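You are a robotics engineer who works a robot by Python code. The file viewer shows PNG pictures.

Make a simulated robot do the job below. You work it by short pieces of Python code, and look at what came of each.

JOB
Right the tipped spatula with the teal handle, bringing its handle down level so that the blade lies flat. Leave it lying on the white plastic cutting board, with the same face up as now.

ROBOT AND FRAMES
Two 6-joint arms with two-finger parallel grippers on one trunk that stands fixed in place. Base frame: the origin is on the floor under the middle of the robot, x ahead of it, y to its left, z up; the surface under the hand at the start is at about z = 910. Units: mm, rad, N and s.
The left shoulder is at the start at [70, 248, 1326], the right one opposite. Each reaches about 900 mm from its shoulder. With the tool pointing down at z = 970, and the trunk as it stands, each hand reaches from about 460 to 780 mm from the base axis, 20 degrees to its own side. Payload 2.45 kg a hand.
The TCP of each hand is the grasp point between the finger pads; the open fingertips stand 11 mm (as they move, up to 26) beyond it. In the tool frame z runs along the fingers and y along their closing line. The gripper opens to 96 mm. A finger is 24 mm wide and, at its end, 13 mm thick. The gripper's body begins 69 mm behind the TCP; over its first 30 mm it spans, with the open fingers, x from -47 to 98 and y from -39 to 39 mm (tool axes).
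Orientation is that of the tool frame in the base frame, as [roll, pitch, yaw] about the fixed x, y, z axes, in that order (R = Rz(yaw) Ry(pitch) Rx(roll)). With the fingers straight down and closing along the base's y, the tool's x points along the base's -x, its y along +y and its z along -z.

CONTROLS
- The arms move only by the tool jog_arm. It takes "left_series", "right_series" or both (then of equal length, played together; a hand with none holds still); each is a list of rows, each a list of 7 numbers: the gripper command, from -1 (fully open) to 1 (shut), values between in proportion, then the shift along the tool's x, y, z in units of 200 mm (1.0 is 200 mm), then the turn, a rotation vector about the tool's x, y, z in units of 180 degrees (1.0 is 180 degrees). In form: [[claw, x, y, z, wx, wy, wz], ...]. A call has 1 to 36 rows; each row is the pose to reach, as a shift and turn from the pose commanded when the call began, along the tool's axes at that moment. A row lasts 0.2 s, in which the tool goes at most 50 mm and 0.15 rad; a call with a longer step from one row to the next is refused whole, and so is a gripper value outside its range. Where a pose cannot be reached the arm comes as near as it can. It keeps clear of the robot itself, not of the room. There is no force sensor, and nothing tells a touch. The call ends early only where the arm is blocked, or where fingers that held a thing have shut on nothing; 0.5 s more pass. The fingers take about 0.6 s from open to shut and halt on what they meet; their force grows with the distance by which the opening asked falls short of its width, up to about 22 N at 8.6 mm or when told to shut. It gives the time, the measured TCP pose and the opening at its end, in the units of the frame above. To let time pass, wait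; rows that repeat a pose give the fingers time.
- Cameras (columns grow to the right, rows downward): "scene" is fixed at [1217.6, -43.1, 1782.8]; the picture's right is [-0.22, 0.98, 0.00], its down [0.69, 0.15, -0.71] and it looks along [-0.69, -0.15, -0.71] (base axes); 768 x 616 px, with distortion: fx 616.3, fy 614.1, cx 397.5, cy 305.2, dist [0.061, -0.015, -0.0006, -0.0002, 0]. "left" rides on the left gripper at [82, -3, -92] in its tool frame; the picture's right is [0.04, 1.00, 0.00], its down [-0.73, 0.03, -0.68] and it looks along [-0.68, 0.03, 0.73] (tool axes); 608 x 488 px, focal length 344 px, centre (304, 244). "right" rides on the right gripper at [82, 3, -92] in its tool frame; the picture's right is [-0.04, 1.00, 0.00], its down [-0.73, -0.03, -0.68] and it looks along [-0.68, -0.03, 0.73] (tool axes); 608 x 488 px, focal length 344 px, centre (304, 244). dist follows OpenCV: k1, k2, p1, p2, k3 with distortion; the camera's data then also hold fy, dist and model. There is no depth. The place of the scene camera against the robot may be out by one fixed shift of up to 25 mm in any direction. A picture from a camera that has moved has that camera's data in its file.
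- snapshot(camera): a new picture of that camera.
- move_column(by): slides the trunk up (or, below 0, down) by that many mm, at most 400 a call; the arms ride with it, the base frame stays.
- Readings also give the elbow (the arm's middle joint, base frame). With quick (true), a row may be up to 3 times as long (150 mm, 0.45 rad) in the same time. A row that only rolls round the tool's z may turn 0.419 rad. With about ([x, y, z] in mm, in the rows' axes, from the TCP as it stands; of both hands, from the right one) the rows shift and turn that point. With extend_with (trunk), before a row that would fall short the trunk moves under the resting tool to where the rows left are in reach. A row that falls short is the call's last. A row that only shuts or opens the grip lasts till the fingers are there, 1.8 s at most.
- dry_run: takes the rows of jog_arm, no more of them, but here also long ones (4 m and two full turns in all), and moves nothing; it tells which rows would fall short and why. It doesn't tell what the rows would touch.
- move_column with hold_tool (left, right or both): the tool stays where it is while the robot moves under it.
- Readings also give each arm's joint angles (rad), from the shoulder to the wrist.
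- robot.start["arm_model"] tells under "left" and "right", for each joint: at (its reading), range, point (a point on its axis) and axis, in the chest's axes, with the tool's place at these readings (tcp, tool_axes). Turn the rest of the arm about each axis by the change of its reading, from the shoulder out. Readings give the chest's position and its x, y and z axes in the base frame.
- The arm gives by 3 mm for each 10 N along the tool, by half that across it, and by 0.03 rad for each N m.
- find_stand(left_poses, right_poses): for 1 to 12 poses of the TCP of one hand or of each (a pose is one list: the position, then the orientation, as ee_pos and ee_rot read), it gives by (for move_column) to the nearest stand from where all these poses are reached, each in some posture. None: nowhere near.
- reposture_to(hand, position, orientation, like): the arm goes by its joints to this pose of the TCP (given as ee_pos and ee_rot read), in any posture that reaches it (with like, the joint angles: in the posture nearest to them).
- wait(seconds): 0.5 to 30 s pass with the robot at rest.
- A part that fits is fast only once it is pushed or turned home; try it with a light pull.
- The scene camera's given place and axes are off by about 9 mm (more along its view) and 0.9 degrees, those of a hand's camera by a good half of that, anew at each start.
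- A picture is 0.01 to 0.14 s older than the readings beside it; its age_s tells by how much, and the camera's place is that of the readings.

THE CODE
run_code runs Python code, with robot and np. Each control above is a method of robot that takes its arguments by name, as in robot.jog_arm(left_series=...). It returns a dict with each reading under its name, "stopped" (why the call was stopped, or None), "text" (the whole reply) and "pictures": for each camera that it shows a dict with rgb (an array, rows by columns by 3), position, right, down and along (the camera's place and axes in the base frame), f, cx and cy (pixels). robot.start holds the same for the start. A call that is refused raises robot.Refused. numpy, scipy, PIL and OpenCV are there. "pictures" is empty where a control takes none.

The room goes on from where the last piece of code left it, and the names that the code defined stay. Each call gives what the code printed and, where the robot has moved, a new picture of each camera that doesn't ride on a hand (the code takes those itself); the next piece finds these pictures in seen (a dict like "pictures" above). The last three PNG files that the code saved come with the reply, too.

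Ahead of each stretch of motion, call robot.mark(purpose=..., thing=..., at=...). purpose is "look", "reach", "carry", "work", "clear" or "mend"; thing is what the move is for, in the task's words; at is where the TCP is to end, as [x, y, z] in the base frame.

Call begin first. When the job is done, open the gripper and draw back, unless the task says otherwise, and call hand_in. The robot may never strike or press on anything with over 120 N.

Request:
begin()

```text
The code runs in /workdir/runs/start0.
time_s: 0.0
left_ee_pos: [680.8, 248.1, 1131.7]
left_ee_rot: [-3.141, -0.001, 3.141]
left_opening: 95.8
left_joint angles: [2.128, 0.002, 0.0, 1.187, 0.002, -0.939, -0.003]
left_elbow: [405.2, 248.8, 1496.4]
right_ee_pos: [399.0, -508.6, 1094.9]
right_ee_rot: [3.141, 0.001, -3.141]
right_opening: 96.2
right_joint angles: [2.955, 1.417, 0.0, 2.042, -1.522, -1.332, 0.48]
right_elbow: [110.5, -619.1, 1373.9]
trunk travel left (down, up): [-810.0, 30.0]
chest position: [4.5, -2.9, 1324.2]
chest axes: [[1.0, 0.0004, -0.0036], [-0.0004, 1.0, 0.0016], [0.0036, -0.0016, 1.0]]
at 0 s; pictures: scene
```

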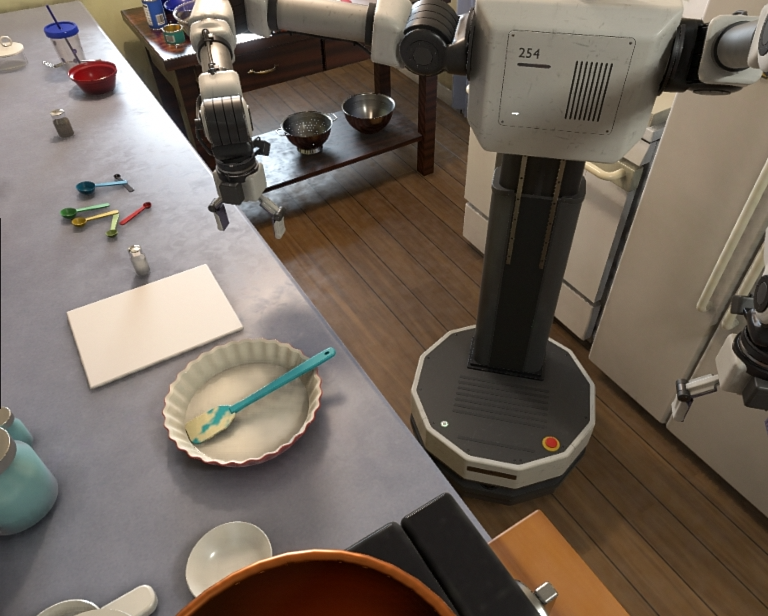

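```python
import numpy as np, cv2, json
from PIL import Image
print(robot.start.keys())
for k,v in robot.start.items():
    if k not in('pictures',): print(k, v)
S={}
for c in ['scene','left','right']:
    r=robot.snapshot(camera=c)
    p=r['pictures'][c]; S[c]=p
    print(c,{k:v for k,v in p.items() if k!='rgb'})
im=Image.fromarray(S['scene']['rgb'])
im.crop((40,230,380,500)).resize((1360,1080),Image.LANCZOS).save('a.png')
Image.fromarray(S['left']['rgb']).save('l.png')
Image.fromarray(S['right']['rgb']).save('r.png')
```

```text
dict_keys(['stopped', 'text', 'time_s', 'left_ee_pos', 'left_ee_rot', 'left_opening', 'left_joint angles', 'left_elbow', 'right_ee_pos', 'right_ee_rot', 'right_opening', 'right_joint angles', 'right_elbow', 'trunk travel left (down, up)', 'chest position', 'chest axes', 'pictures', 'arm_model'])
stopped None
text time_s: 0.0
left_ee_pos: [680.8, 248.1, 1131.7]
left_ee_rot: [-3.141, -0.001, 3.141]
left_opening: 95.8
left_joint angles: [2.128, 0.002, 0.0, 1.187, 0.002, -0.939, -0.003]
left_elbow: [405.2, 248.8, 1496.4]
right_ee_pos: [399.0, -508.6, 1094.9]
right_ee_rot: [3.141, 0.001, -3.141]
right_opening: 96.2
right_joint angles: [2.955, 1.417, 0.0, 2.042, -1.522, -1.332, 0.48]
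right_elbow: [110.5, -619.1, 1373.9]
trunk travel left (down, up): [-810.0, 30.0]
chest position: [4.5, -2.9, 1324.2]
chest axes: [[1.0, 0.0004, -0.0036], [-0.0004, 1.0, 0.0016], [0.0036, -0.0016, 1.0]]
time_s 0.0
left_ee_pos [680.8, 248.1, 1131.7]
left_ee_rot [-3.141, -0.001, 3.141]
left_opening 95.8
left_joint angles [2.128, 0.002, 0.0, 1.187, 0.002, -0.939, -0.003]
left_elbow [405.2, 248.8, 1496.4]
right_ee_pos [399.0, -508.6, 1094.9]
right_ee_rot [3.141, 0.001, -3.141]
right_opening 96.2
right_joint angles [2.955, 1.417, 0.0, 2.042, -1.522, -1.332, 0.48]
right_elbow [110.5, -619.1, 1373.9]
trunk travel left (down, up) [-810.0, 30.0]
chest position [4.5, -2.9, 1324.2]
chest axes [[1.0, 0.0004, -0.0036], [-0.0004, 1.0, 0.0016], [0.0036, -0.0016, 1.0]]
arm_model {'left': {'at': [2.12825, 0.00175, 0.0, 1.18613, 0.0014, -0.93916, -0.00314], 'range': [[-1.15192, 2.96706], [-0.40143, 2.56563], [0.0, 0.0], [0.03491, 2.51327], [-2.86234, 2.86234], [-2.00713, 2.00713], [-3.00197, 3.00197]], 'point': [[65.2, 178.1, 0.2], [65.2, 250.4, 0.1], [160.6, 250.7, 60.1], [399.8, 251.3, 173.8], [498.7, 251.4, 140.7], [670.4, 251.3, 16.9], [670.7, 251.1, -38.1]], 'axis': [[0.0, -1.0, 0.0016], [-0.5321, 0.0014, 0.8467], [0.0, 0.0, 0.0], [-0.0015, 1.0, -0.0025], [-0.811, 0.0003, 0.585], [0.0023, -1.0, 0.0037], [-0.0068, 0.0037, 1.0]], 'slides': [False, False, False, False, False, False, False], 'tcp': [671.8, 250.5, -189.7], 'tool_axes': [[-1.0, 0.0008, -0.0068], [0.0008, 1.0, -0.0037], [0.0068, -0.0037, -1.0]]}, 'right': {'at': [2.95414, 1.41686, 0.0, 2.04273, -1.5221, -1.33204, 0.47997], 'range': [[-1.15192, 2.96706], [-0.40143, 2.56563], [0.0, 0.0], [0.03491, 2.51327], [-2.86234, 2.86234], [-2.00713, 2.00713], [-3.00197, 3.00197]], 'point': [[65.2, -173.8, 0.8], [65.2, -246.1, 0.9], [68.3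, -357.5, 18.1], [106.2, -617.3, 52.5], [206.7, -599.9, 31.0], [389.4, -504.9, -18.1], [389.7, -505.1, -73.1]], 'axis': [[0.0, -1.0, 0.0016], [0.9832, -0.0003, -0.1828], [0.0, 0.0, 0.0], [0.1806, 0.1549, 0.9713], [0.863, 0.4488, -0.2321], [0.4625, -0.8866, 0.0052], [0.0065, -0.0025, -1.0]], 'slides': [False, False, False, False, False, False, False], 'tcp': [390.7, -505.5, -224.7], 'tool_axes': [[-1.0, -0.0009, -0.0065], [-0.0009, 1.0, -0.0025], [0.0065, -0.0025, -1.0]]}}
scene {'position': array([1217.6,  -43.1, 1782.8]), 'right': array([-0.2169,  0.9762,  0.    ]), 'down': array([ 0.6911,  0.1536, -0.7062]), 'along': array([-0.6894, -0.1532, -0.708 ]), 'f': 616.3, 'cx': 397.5, 'cy': 305.2, 'fy': 614.1, 'dist': array([ 0.061 , -0.015 , -0.0006, -0.0002,  0.    ]), 'model': 'radial', 'age_s': 0.046}
left {'position': array([ 599.2,  243.8, 1223. ]), 'right': array([-3.970e-02,  9.992e-01,  3.000e-04]), 'down': array([0.7345, 0.029 , 0.678 ]), 'along': array([ 0.6774,  0.0271, -0.7351]), 'f': 343.8, 'cx': 304.0, 'cy': 244.0, 'age_s': 0.039}
right {'position': array([ 317.7, -504.9, 1189.2]), 'right': array([0.0383, 0.9992, 0.    ]), 'down': array([ 0.7345, -0.0282,  0.678 ]), 'along': array([ 0.6775, -0.026 , -0.7351]), 'f': 343.8, 'cx': 304.0, 'cy': 244.0, 'age_s': 0.042}
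at 0 s; pictures: a.png, l.png, r.png
```

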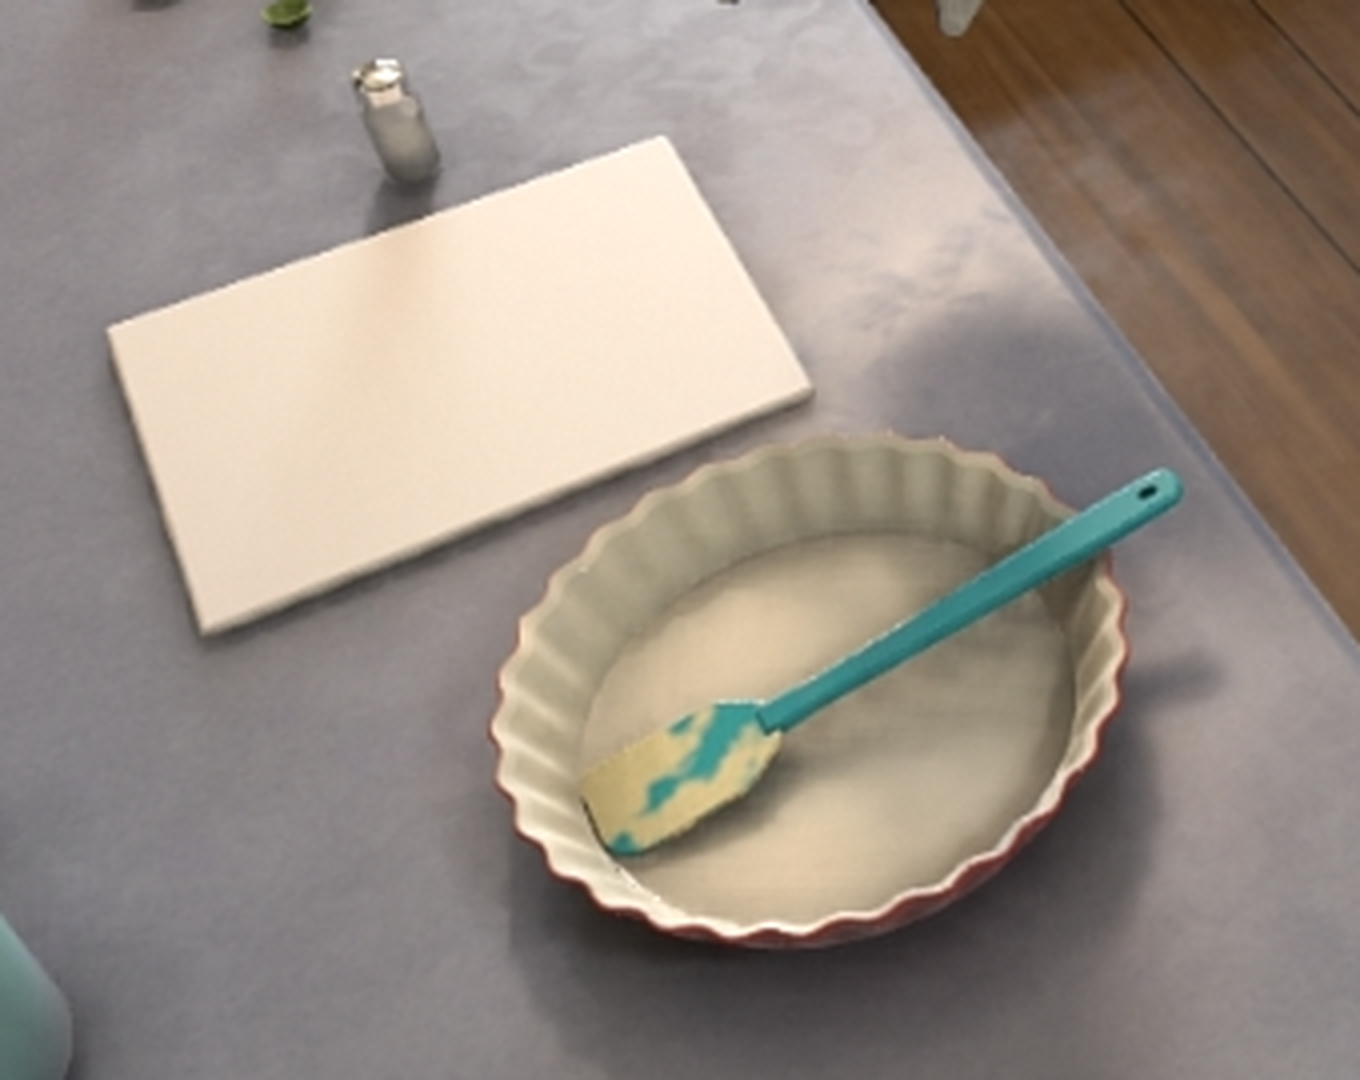

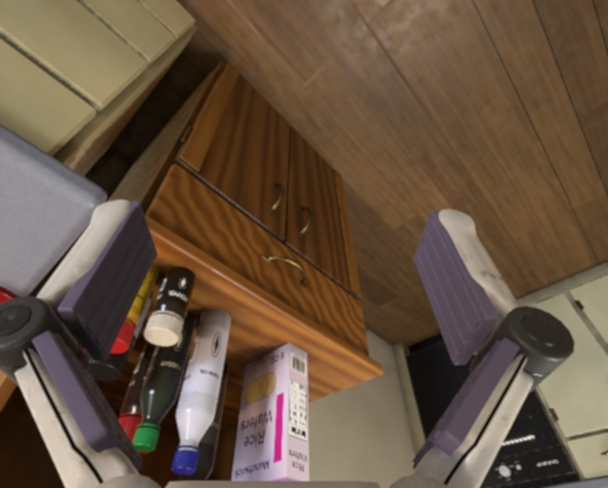

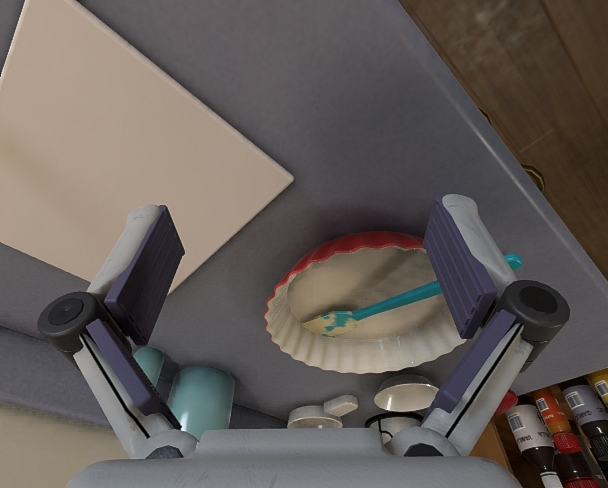

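```python
from scipy.spatial.transform import Rotation as Rot
def ray(p,u,v):
    fy=p.get('fy',p['f'])
    if 'dist' in p:
        K=np.array([[p['f'],0,p['cx']],[0,fy,p['cy']],[0,0,1]])
        x,y=cv2.undistortPoints(np.array([[[u,v]]],float),K,np.array(p['dist']))[0,0]
    else: x,y=(u-p['cx'])/p['f'],(v-p['cy'])/fy
    d=np.array(p['along'])+x*np.array(p['right'])+y*np.array(p['down'])
    return np.array(p['position'],float),d/np.linalg.norm(d)
def onz(p,u,v,z):
    o,d=ray(p,u,v); return o+d*(z-o[2])/d[2]
def proj(p,X):
    X=np.atleast_2d(np.array(X,float))-p['position']
    c=np.stack([X@p['right'],X@p['down'],X@p['along']],1)
    K=np.array([[p['f'],0,p['cx']],[0,p.get('fy',p['f']),p['cy']],[0,0,1]])
    return cv2.projectPoints(c,np.zeros(3),np.zeros(3),K,np.array(p.get('dist',np.zeros(5)),float))[0][:,0]
def tri(*obs):
    A=np.zeros((3,3));b=np.zeros(3);L=[]
    for p,u,v in obs:
        o,d=ray(p,u,v);M=np.eye(3)-np.outer(d,d);A+=M;b+=M@o;L.append((o,M))
    X=np.linalg.solve(A,b)
    return X.round(1),[round(float(np.linalg.norm(M@(X-o))),1) for o,M in L]
def crop(p,box,s,name,step=20):
    rgb=p['rgb'] if isinstance(p,dict) else p
    im=np.array(Image.fromarray(rgb).crop(box).resize(((box[2]-box[0])*s,(box[3]-box[1])*s),Image.BICUBIC))
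    for u in range((box[0]//step+1)*step,box[2],step):
        x=int((u-box[0]+.5)*s); cv2.line(im,(x,0),(x,12),(255,0,0),1); cv2.putText(im,str(u),(x-14,26),0,.45,(255,255,0),1)
    for v in range((box[1]//step+1)*step,box[3],step):
        y=int((v-box[1]+.5)*s); cv2.line(im,(0,y),(12,y),(255,0,0),1); cv2.putText(im,str(v),(14,y+5),0,.45,(255,255,0),1)
    Image.fromarray(im).save(name)
crop(S['scene'],(155,325,345,475),7,'a.png')
crop(S['right'],(255,215,545,385),5,'b.png')
for n,(u,v) in dict(b1=(66.6,311.5),b2=(205.8,263.5),b3=(242.5,326),b4=(90,386.5)).items():
    print(n,onz(S['scene'],u,v,920).round(1))
print(tri((S['scene'],242.5,326),(S['right'],294,178)))
print(tri((S['scene'],90,386.5),(S['right'],169,295)))
print(tri((S['scene'],334,350),(S['right'],522,260)))
```

```text
b1 [ 532.8 -848.2  920. ]
b2 [ 343.6 -651.1  920. ]
b3 [ 496.4 -505.9  920. ]
b4 [ 686.6 -704.1  920. ]
(array([ 488.4, -516.4,  909.8]), [4.8, 4.8])
(array([ 676.8, -708.6,  899.4]), [8.9, 8.9])
(array([ 553.6, -307.1,  962.8]), [2.8, 2.8])
at 0 s; pictures: a.png, b.png
```

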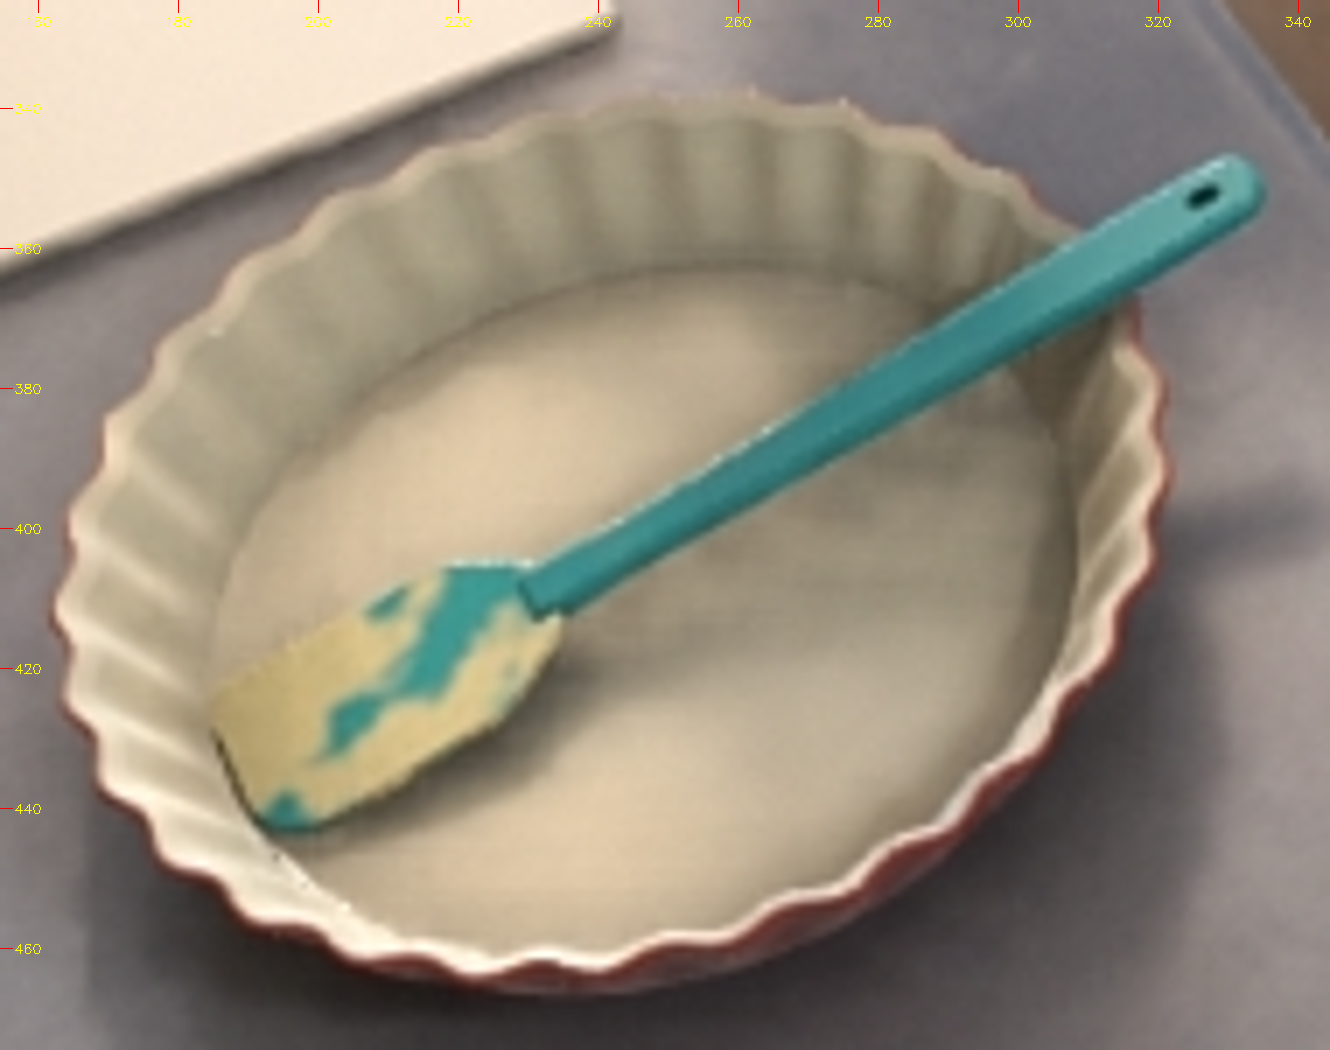

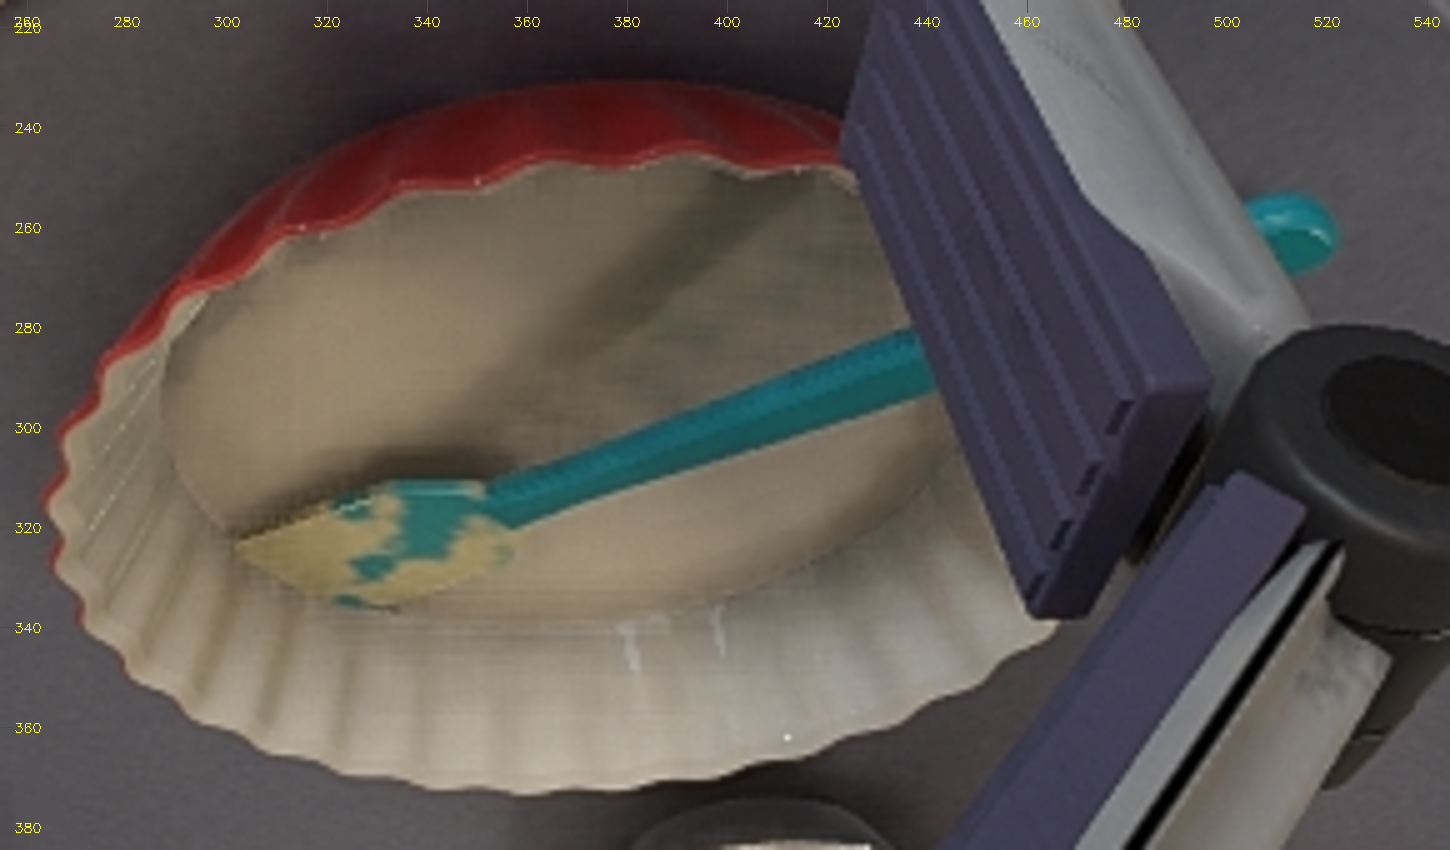

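```python
sc,rc=S['scene'],S['right']
F=dict(cornerA=((185,427),(302,323)),blob=((205.5,427.5),(329,328)),blobfar=((195.5,440.5),(324,334.7)),blobs=((210,411),(325,316)),junc=((230,409.5),(354,317)),end=((334,350),(521,260)))
for k,(a,b) in F.items(): print(k,tri((sc,*a),(rc,*b)))
print(proj(sc,[[399,-508.6-48,1094.9-11],[399,-508.6+48,1094.9-11],[680.8,248.1-48,1131.7-11]]))
crop(sc,(190,150,310,250),9,'a.png',10)
crop(sc,(660,350,768,440),9,'b.png',10)
crop(rc,(0,0,320,320),4,'c.png',20)
```

```text
cornerA (array([ 723.1, -519.1,  909.2]), [4.6, 4.6])
blob (array([ 722.7, -481.5,  918.5]), [5.1, 5.1])
blobfar (array([ 746.3, -488.4,  913.9]), [4.8, 4.8])
blobs (array([ 691.9, -487.2,  920.5]), [5.0, 5.0])
junc (array([ 686.7, -451.4,  927.5]), [3.9, 3.9])
end (array([ 553.6, -307.5,  962.5]), [3.2, 3.2])
[[221.06788611 223.14263875]
 [270.81960049 230.38269571]
 [672.92024344 409.01681727]]
at 0 s; pictures: a.png, b.png, c.png
```

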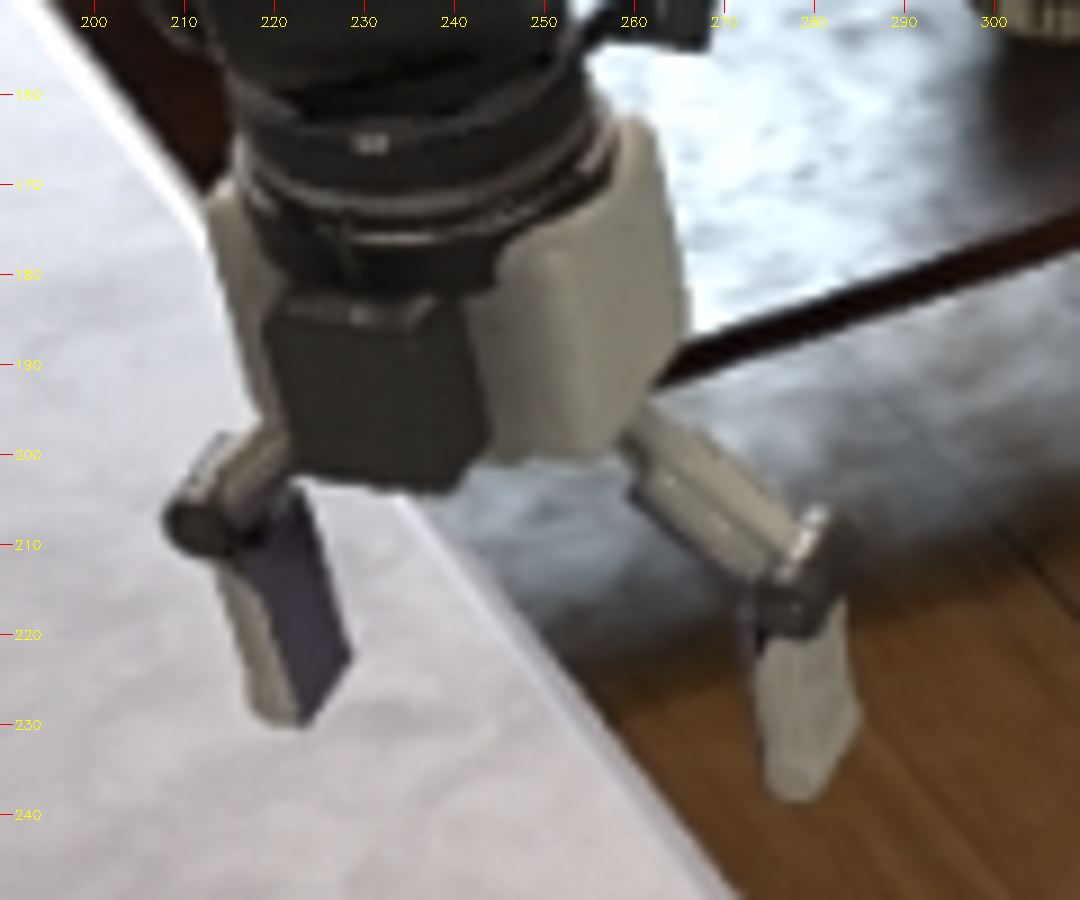

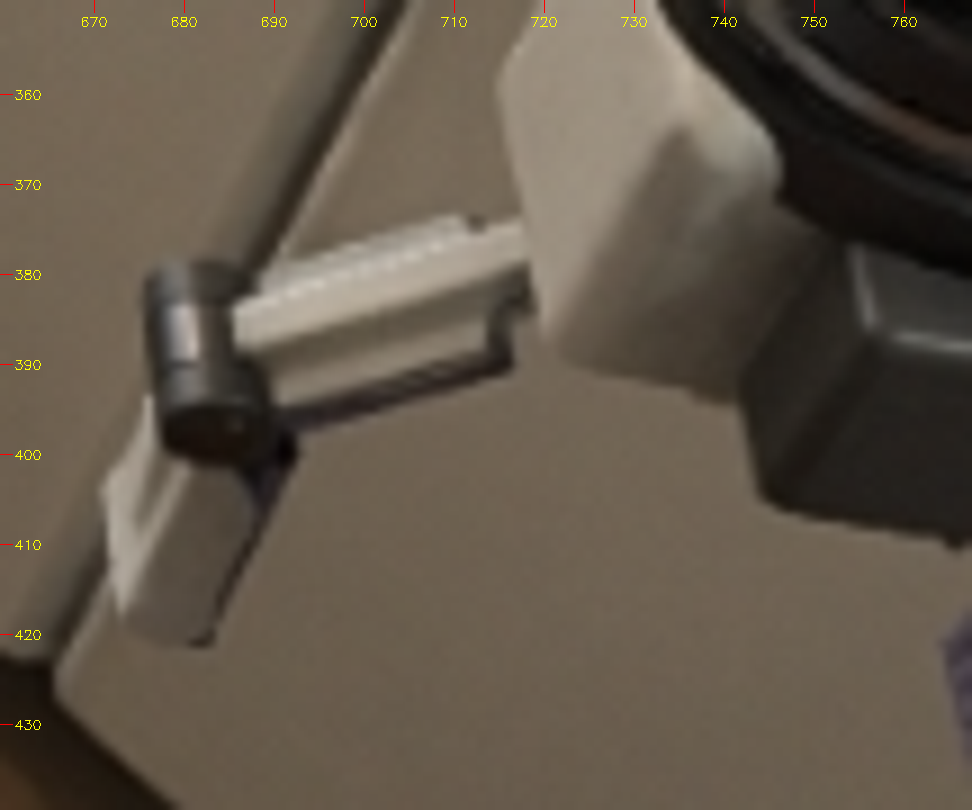

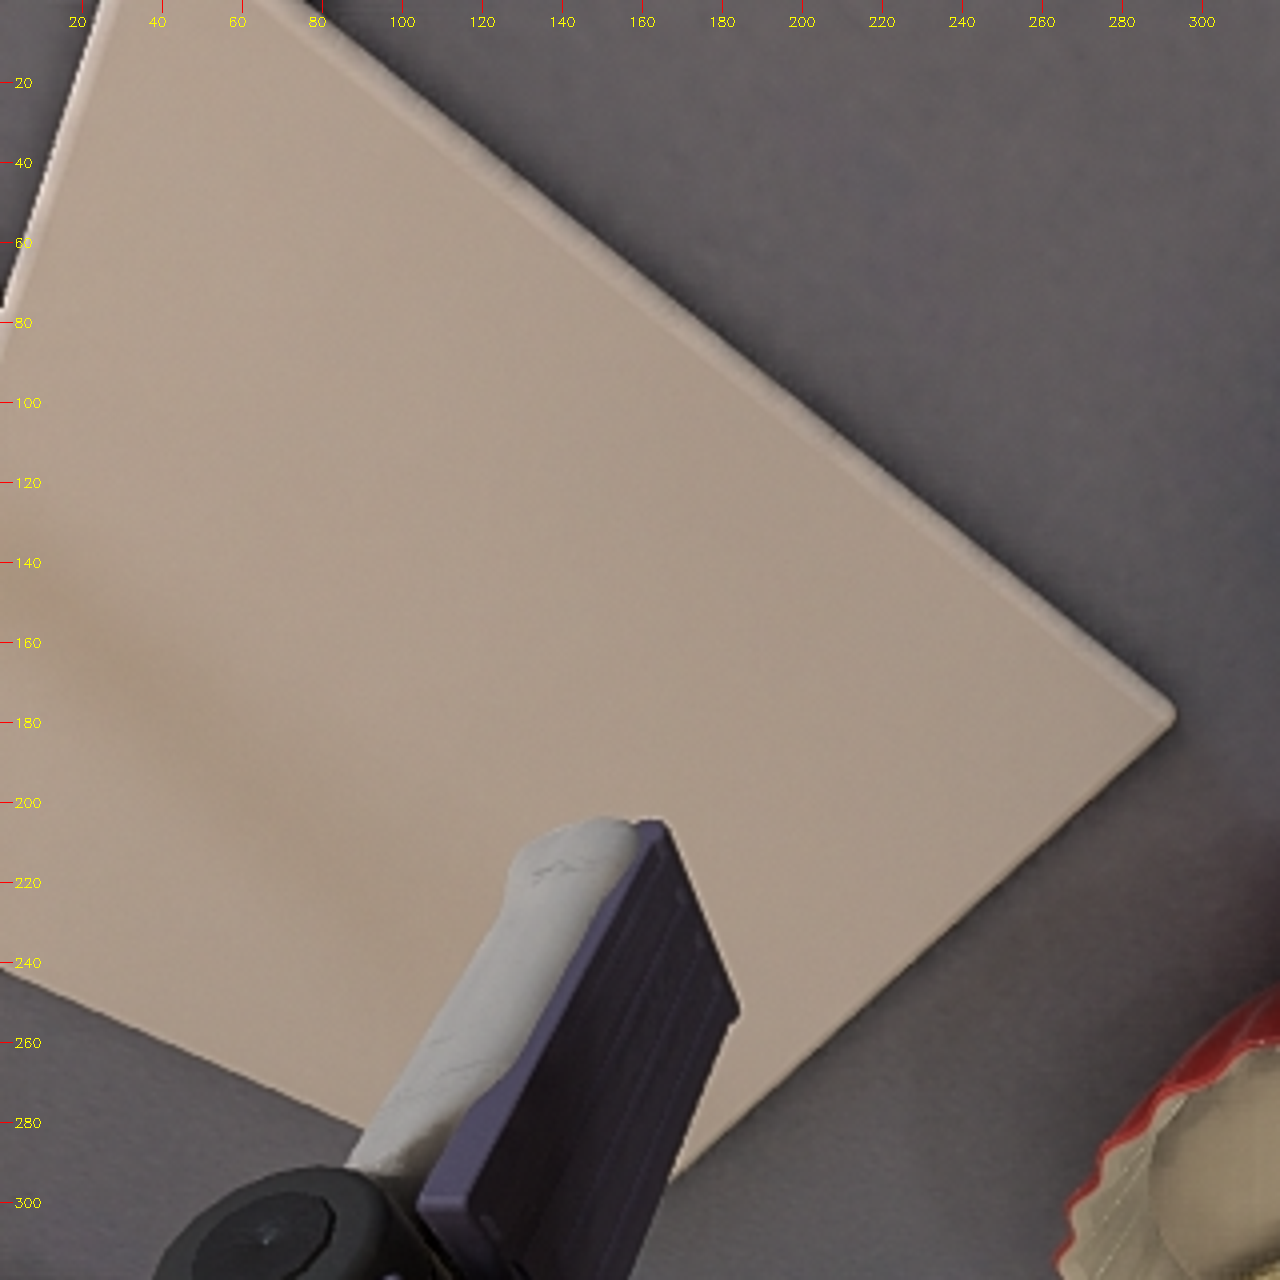

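```python
from scipy.optimize import least_squares
def pose(r,h='right'):
    return np.array(r[h+'_ee_pos'],float),Rot.from_euler('xyz',r[h+'_ee_rot']).as_matrix()
P0,R0=pose(robot.start)
def adj(p,dt,dr,R=np.eye(3)):
    q=dict(p); D=Rot.from_rotvec(R@dr).as_matrix()
    q['position']=np.array(p['position'])+R@dt
    for k in('right','down','along'): q[k]=D@np.array(p[k])
    return q
print(proj(rc,[P0+R0@np.array(t) for t in [(12,-48,11),(-12,-48,11),(12,48,11),(-12,48,11)]]))
crop(rc,(400,180,480,270),10,'a.png',10)
F2=dict(F); F2['b3']=((243,326),(293.5,179))
names=list(F2)
def res(x,out=False):
    s=adj(sc,x[0:3],x[3:6]); h=adj(rc,x[6:9],x[9:12],R0)
    r=[x[0:3]/14,x[3:6]/0.01,x[6:9]/3,x[9:12]/0.005]
    for i,k in enumerate(names):
        X=x[18+3*i:21+3*i]
        r+= [(proj(s,X)[0]-F2[k][0])/0.8,(proj(h,X)[0]-F2[k][1])/1.0]
    for X,uv in [((387,-556.6,1083.9),(228.7,222.7)),((411,-556.6,1083.9),(223.3,230.3)),((411,-460.6,1083.9),(274.5,238)),((692.8,200.1,1120.7),(683,421))]:
        r.append((proj(s,X)[0]-uv)/1.0)
    cx,cy,cz,a,L,W=x[12:18]
    e1=np.array([np.cos(a),np.sin(a),0]);e2=np.array([-np.sin(a),np.cos(a),0]);C=np.array([cx,cy,cz])
    B=[C+e1*L/2-e2*W/2,C-e1*L/2-e2*W/2,C-e1*L/2+e2*W/2,C+e1*L/2+e2*W/2]
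    r.append(((proj(s,B)-[(66.3,311.3),(205.8,263.3),(243,326),(90,386.8)])/0.8).ravel())
    r.append((proj(h,B[2])[0]-(293.5,179)))
    for (i,j),uv in [((0,3),(0,241.5)),((0,3),(90,281.5)),((2,3),(168,294)),((0,1),(2,80)),((0,1),(26,0)),((1,2),(66,0))]:
        o,d=ray(h,*uv); n=np.cross(B[i]-o,B[j]-o); n/=np.linalg.norm(n); r.append([n@d*344/1.5])
    if out: return s,h,B
    return np.concatenate(r)
x0=np.r_[np.zeros(12),510,-680,918,-0.8,275,212,np.concatenate([tri((sc,*F2[k][0]),(rc,*F2[k][1]))[0] for k in names])]
o=least_squares(res,x0,x_scale='jac'); x=o.x
np.set_printoptions(suppress=True,precision=3,linewidth=150)
print(o.cost,x[:12],x[12:18]); 
for i,k in enumerate(names): print(k,x[18+3*i:21+3*i].round(1))
print(o.fun.round(1))
sc1,rc1,B=res(x,True); print(np.round(B))
```

```text
[[170.03256555 191.966906  ]
 [187.61575306 240.63666622]
 [434.94731188 183.31368465]
 [421.99438622 233.89086662]]
4.409722043775455 [-3.779 -1.145 -2.691 -0.008  0.003  0.006  0.489  1.342  0.301  0.    -0.002  0.003] [ 505.696 -695.316  916.466   -0.804  276.351  216.511]
cornerA [ 720.8 -523.3  914. ]
blob [ 720.  -485.8  923.2]
blobfar [ 743.7 -492.7  918.6]
blobs [ 689.4 -491.6  925.3]
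junc [ 683.8 -456.   932.3]
end [ 550.  -314.5  968. ]
b3 [ 487.4 -520.3  916.9]
[-0.3 -0.1 -0.2 -0.8  0.3  0.6  0.2  0.4  0.1  0.1 -0.4  0.6  0.1  0.  -0.1  0.1 -0.3 -0.1  0.3 -0.2 -0.2 -0.   0.2 -0.1 -0.2 -0.   0.2 -0.1  0.5
  0.1 -0.5  0.2  0.3 -0.1 -0.2  0.1 -0.  -0.   0.  -0.   0.5 -0.1  0.5  0.2 -0.7 -0.3 -0.   0.1 -0.4  0.1 -0.6 -0.1 -0.3  0.3  0.7 -0.1 -0.4  0.1
 -0.5 -0.6  0.3  0.3 -0.5  1.5]
[[ 524. -870.  916.]
 [ 332. -671.  916.]
 [ 488. -521.  916.]
 [ 680. -720.  916.]]
at 0 s; pictures: a.png
```

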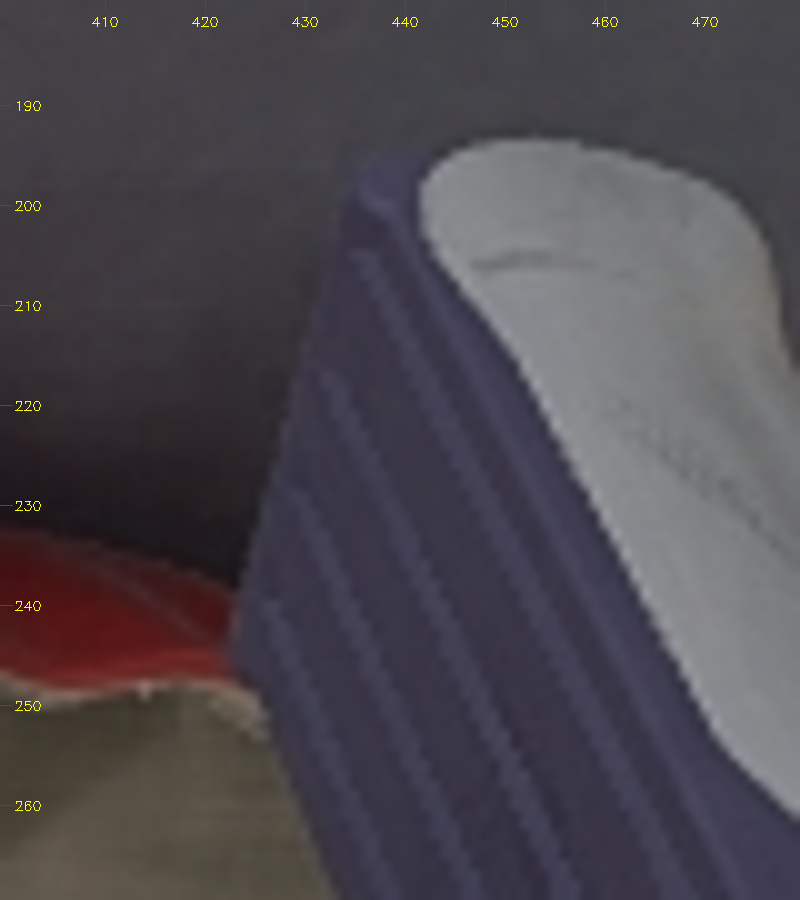

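```python
def frame(xdir):
    x=np.array(xdir,float);x/=np.linalg.norm(x)
    z=np.array([0,0,-1.]);z-=x*(z@x);z/=np.linalg.norm(z)
    return np.stack([x,np.cross(z,x),z],1)
def row(Pc,Rc,P,R,g):
    return [float(g)]+list(map(float,Rc.T@(P-Pc)/200))+list(map(float,Rot.from_matrix(Rc.T@R).as_rotvec()/np.pi))
def ease(n):
    t=np.arange(1,n+1)/n; return t*t*(3-2*t)
def slerp(Ra,Rb,s): return Ra@Rot.from_rotvec(s*Rot.from_matrix(Ra.T@Rb).as_rotvec()).as_matrix()
gcmd=lambda w:1-2*w/96
Rg=frame([-0.673,0.712,0.2]); G=np.array([646.8,-416.8,939.])
Ppre=G-Rg[:,2]*95
rows=[row(P0,R0,P0+(Ppre-P0)*s+np.array([0,0,18*np.sin(np.pi*s)]),slerp(R0,Rg,s),gcmd(96-52*s)) for s in ease(12)]
d=robot.dry_run(right_series=rows); print(d['text'])
for yaw in(-80,-12):
    a=np.radians(yaw);Rp=frame([-np.cos(a),-np.sin(a),0])
    print(yaw,robot.find_stand(right_poses=[[506,-695,942]+list(Rot.from_matrix(Rp).as_euler('xyz')),list(G-21*Rg[:,2])+list(Rot.from_matrix(Rg).as_euler('xyz'))])['text'])
print(d.keys())
```

```text
every row is in reach
-80 by: -100.0
-12 by: -100.0
dict_keys(['stopped', 'text', 'every row is in reach', 'pictures'])
at 0 s; pictures: scene
```

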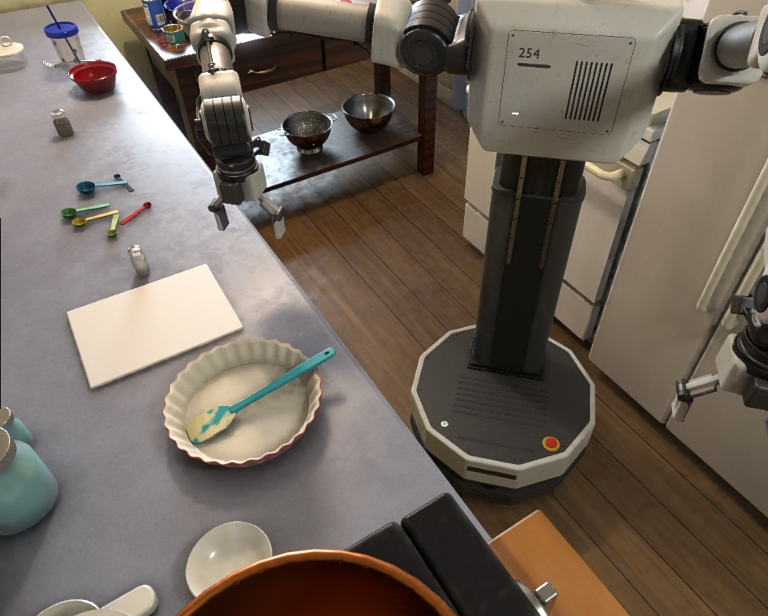

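```python
Pg=G-21*Rg[:,2]
eul=lambda R:list(map(float,Rot.from_matrix(R).as_euler('xyz')))
print(robot.find_stand(right_poses=[list(Pg)+eul(Rg)])['text'])
for yaw in(-80,-12):
    a=np.radians(yaw);Rp=frame([-np.cos(a),-np.sin(a),0])
    print(yaw,robot.find_stand(right_poses=[[506,-695,942]+eul(Rp)])['text'])
    rr=[row(P0,R0,P,R,0) for P,R in[(Ppre,Rg),(Pg+Rg[:,2]*6,Rg),(Pg+[0,0,80],Rg),(np.array([506,-695,1020.]),Rp),(np.array([506,-695,935.]),Rp)]]
    print(robot.dry_run(right_series=rr)['text'])
```

```text
by: -100.0
-80 by: -100.0
every row is in reach
-12 by: -100.0
every row is in reach
at 0 s; pictures: scene
```

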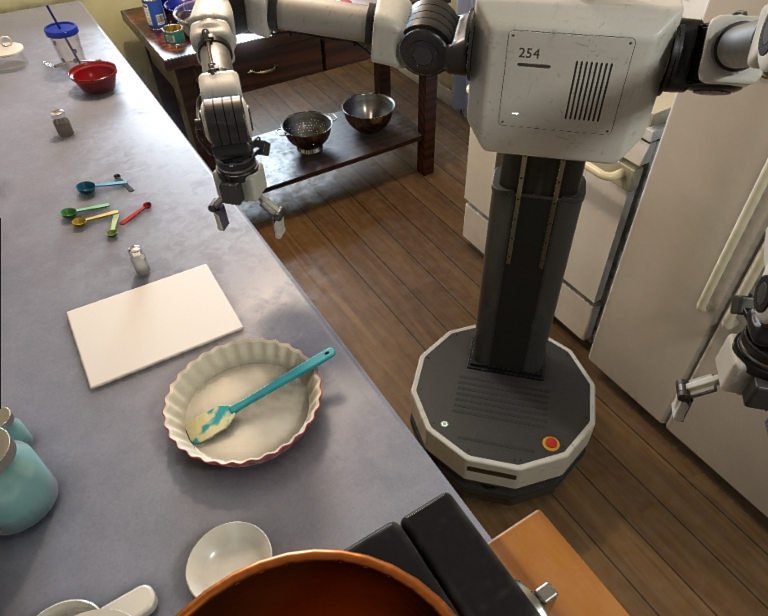

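```python
robot.mark(purpose="reach",thing="spatula with the teal handle",at=[float(v) for v in Pg.round()])
r1=robot.jog_arm(right_series=rows); print(r1['text'])
Pc,Rc=Ppre.copy(),Rg.copy()
s=robot.snapshot(camera='right'); h1=s['pictures']['right']; P1,R1=pose(r1)
print(Ppre,P1,Rot.from_matrix(Rg.T@R1).as_rotvec())
s1=robot.snapshot(camera='scene')['pictures']['scene']
crop(h1,(0,0,608,488),2,'a.png',40)
```

```text
time_s: 3.6
left_ee_pos: [681.0, 248.0, 1131.7]
left_ee_rot: [-3.141, -0.002, 3.141]
left_opening: 95.8
left_joint angles: [2.135, 0.0, 0.0, 1.196, 0.0, -0.935, 0.0]
left_elbow: [401.4, 248.7, 1499.9]
right_ee_pos: [658.0, -428.3, 1033.8]
right_ee_rot: [3.139, -0.201, 2.331]
right_opening: 44.8
right_joint angles: [1.845, 0.356, 0.0, 0.862, 0.0, -1.138, 0.475]
right_elbow: [417.7, -380.0, 1390.1]
right joints allow a turn about the tool's z of: [2.443, -3.491]
trunk travel left (down, up): [-810.0, 30.0]
chest position: [7.0, -1.2, 1325.8]
chest axes: [[1.0, 0.0, -0.0051], [0.0, 1.0, 0.0008], [0.0051, -0.0008, 1.0]]
[ 659.852 -430.609 1032.08 ] [ 658.  -428.3 1033.8] [-0.002 -0.    -0.003]
at 4 s; pictures: scene, a.png
```

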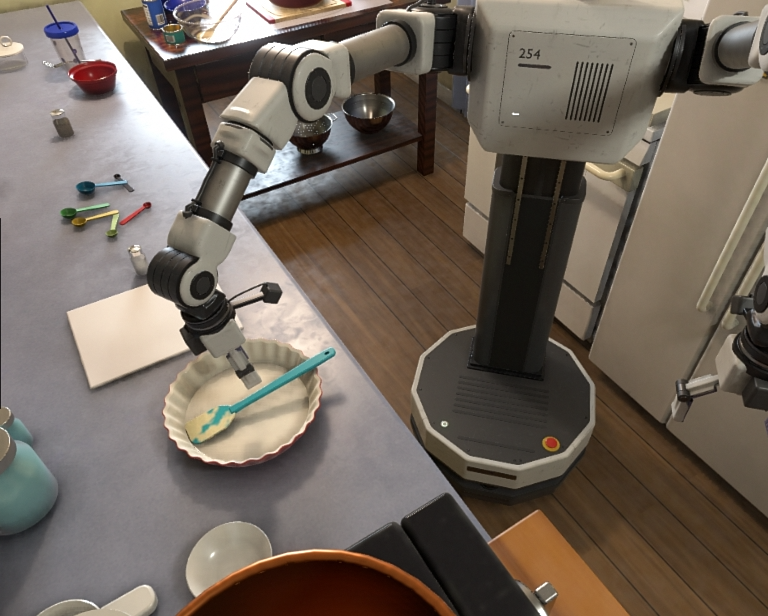

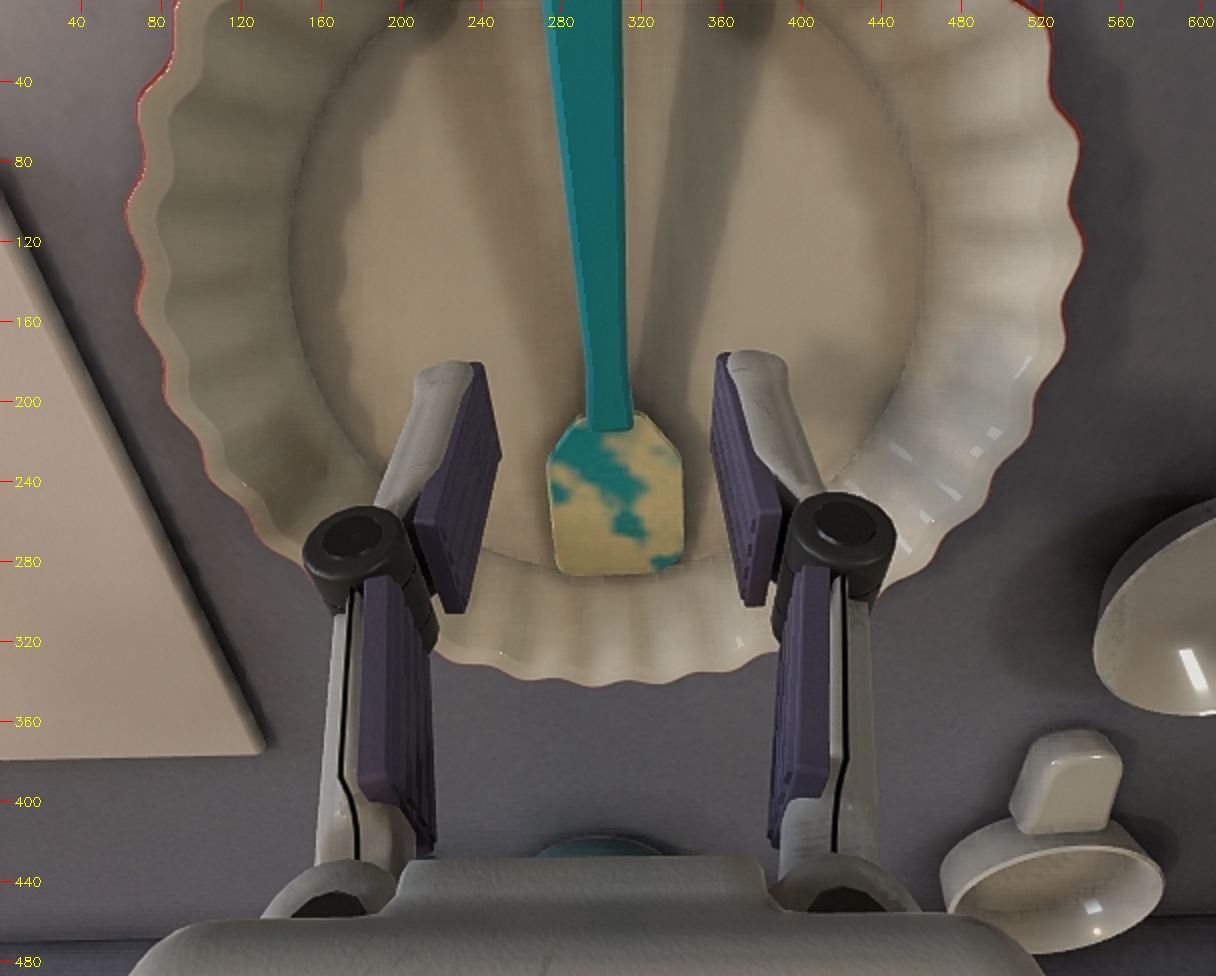

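```python
print(s['text']); print({k:v for k,v in h1.items() if k!='rgb'})
print(R1.T@(h1['position']-P1), R0.T@(rc['position']-P0))
def avg(cam,n=6):
    ps=[robot.snapshot(camera=cam)['pictures'][cam] for _ in range(n)]
    q=dict(ps[-1]); q['rgb']=np.mean([p['rgb'] for p in ps],0).round().astype(np.uint8); return q
crop(h1,(220,165,400,305),7,'a.png',10)
crop(s1,(200,330,290,420),11,'b.png',10)
crop(rc,(295,295,385,345),14,'c.png',10)
```

```text
taken
{'position': array([ 618.8, -382.5, 1140.8]), 'right': array([ 0.751,  0.66 , -0.005]), 'down': array([ 0.566, -0.64 ,  0.52 ]), 'along': array([ 0.34 , -0.394, -0.854]), 'f': 343.8, 'cx': 304.0, 'cy': 244.0, 'age_s': 0.027}
[ 80.353   3.392 -92.818] [ 81.203   3.804 -94.379]
at 4 s; pictures: a.png, b.png, c.png
```

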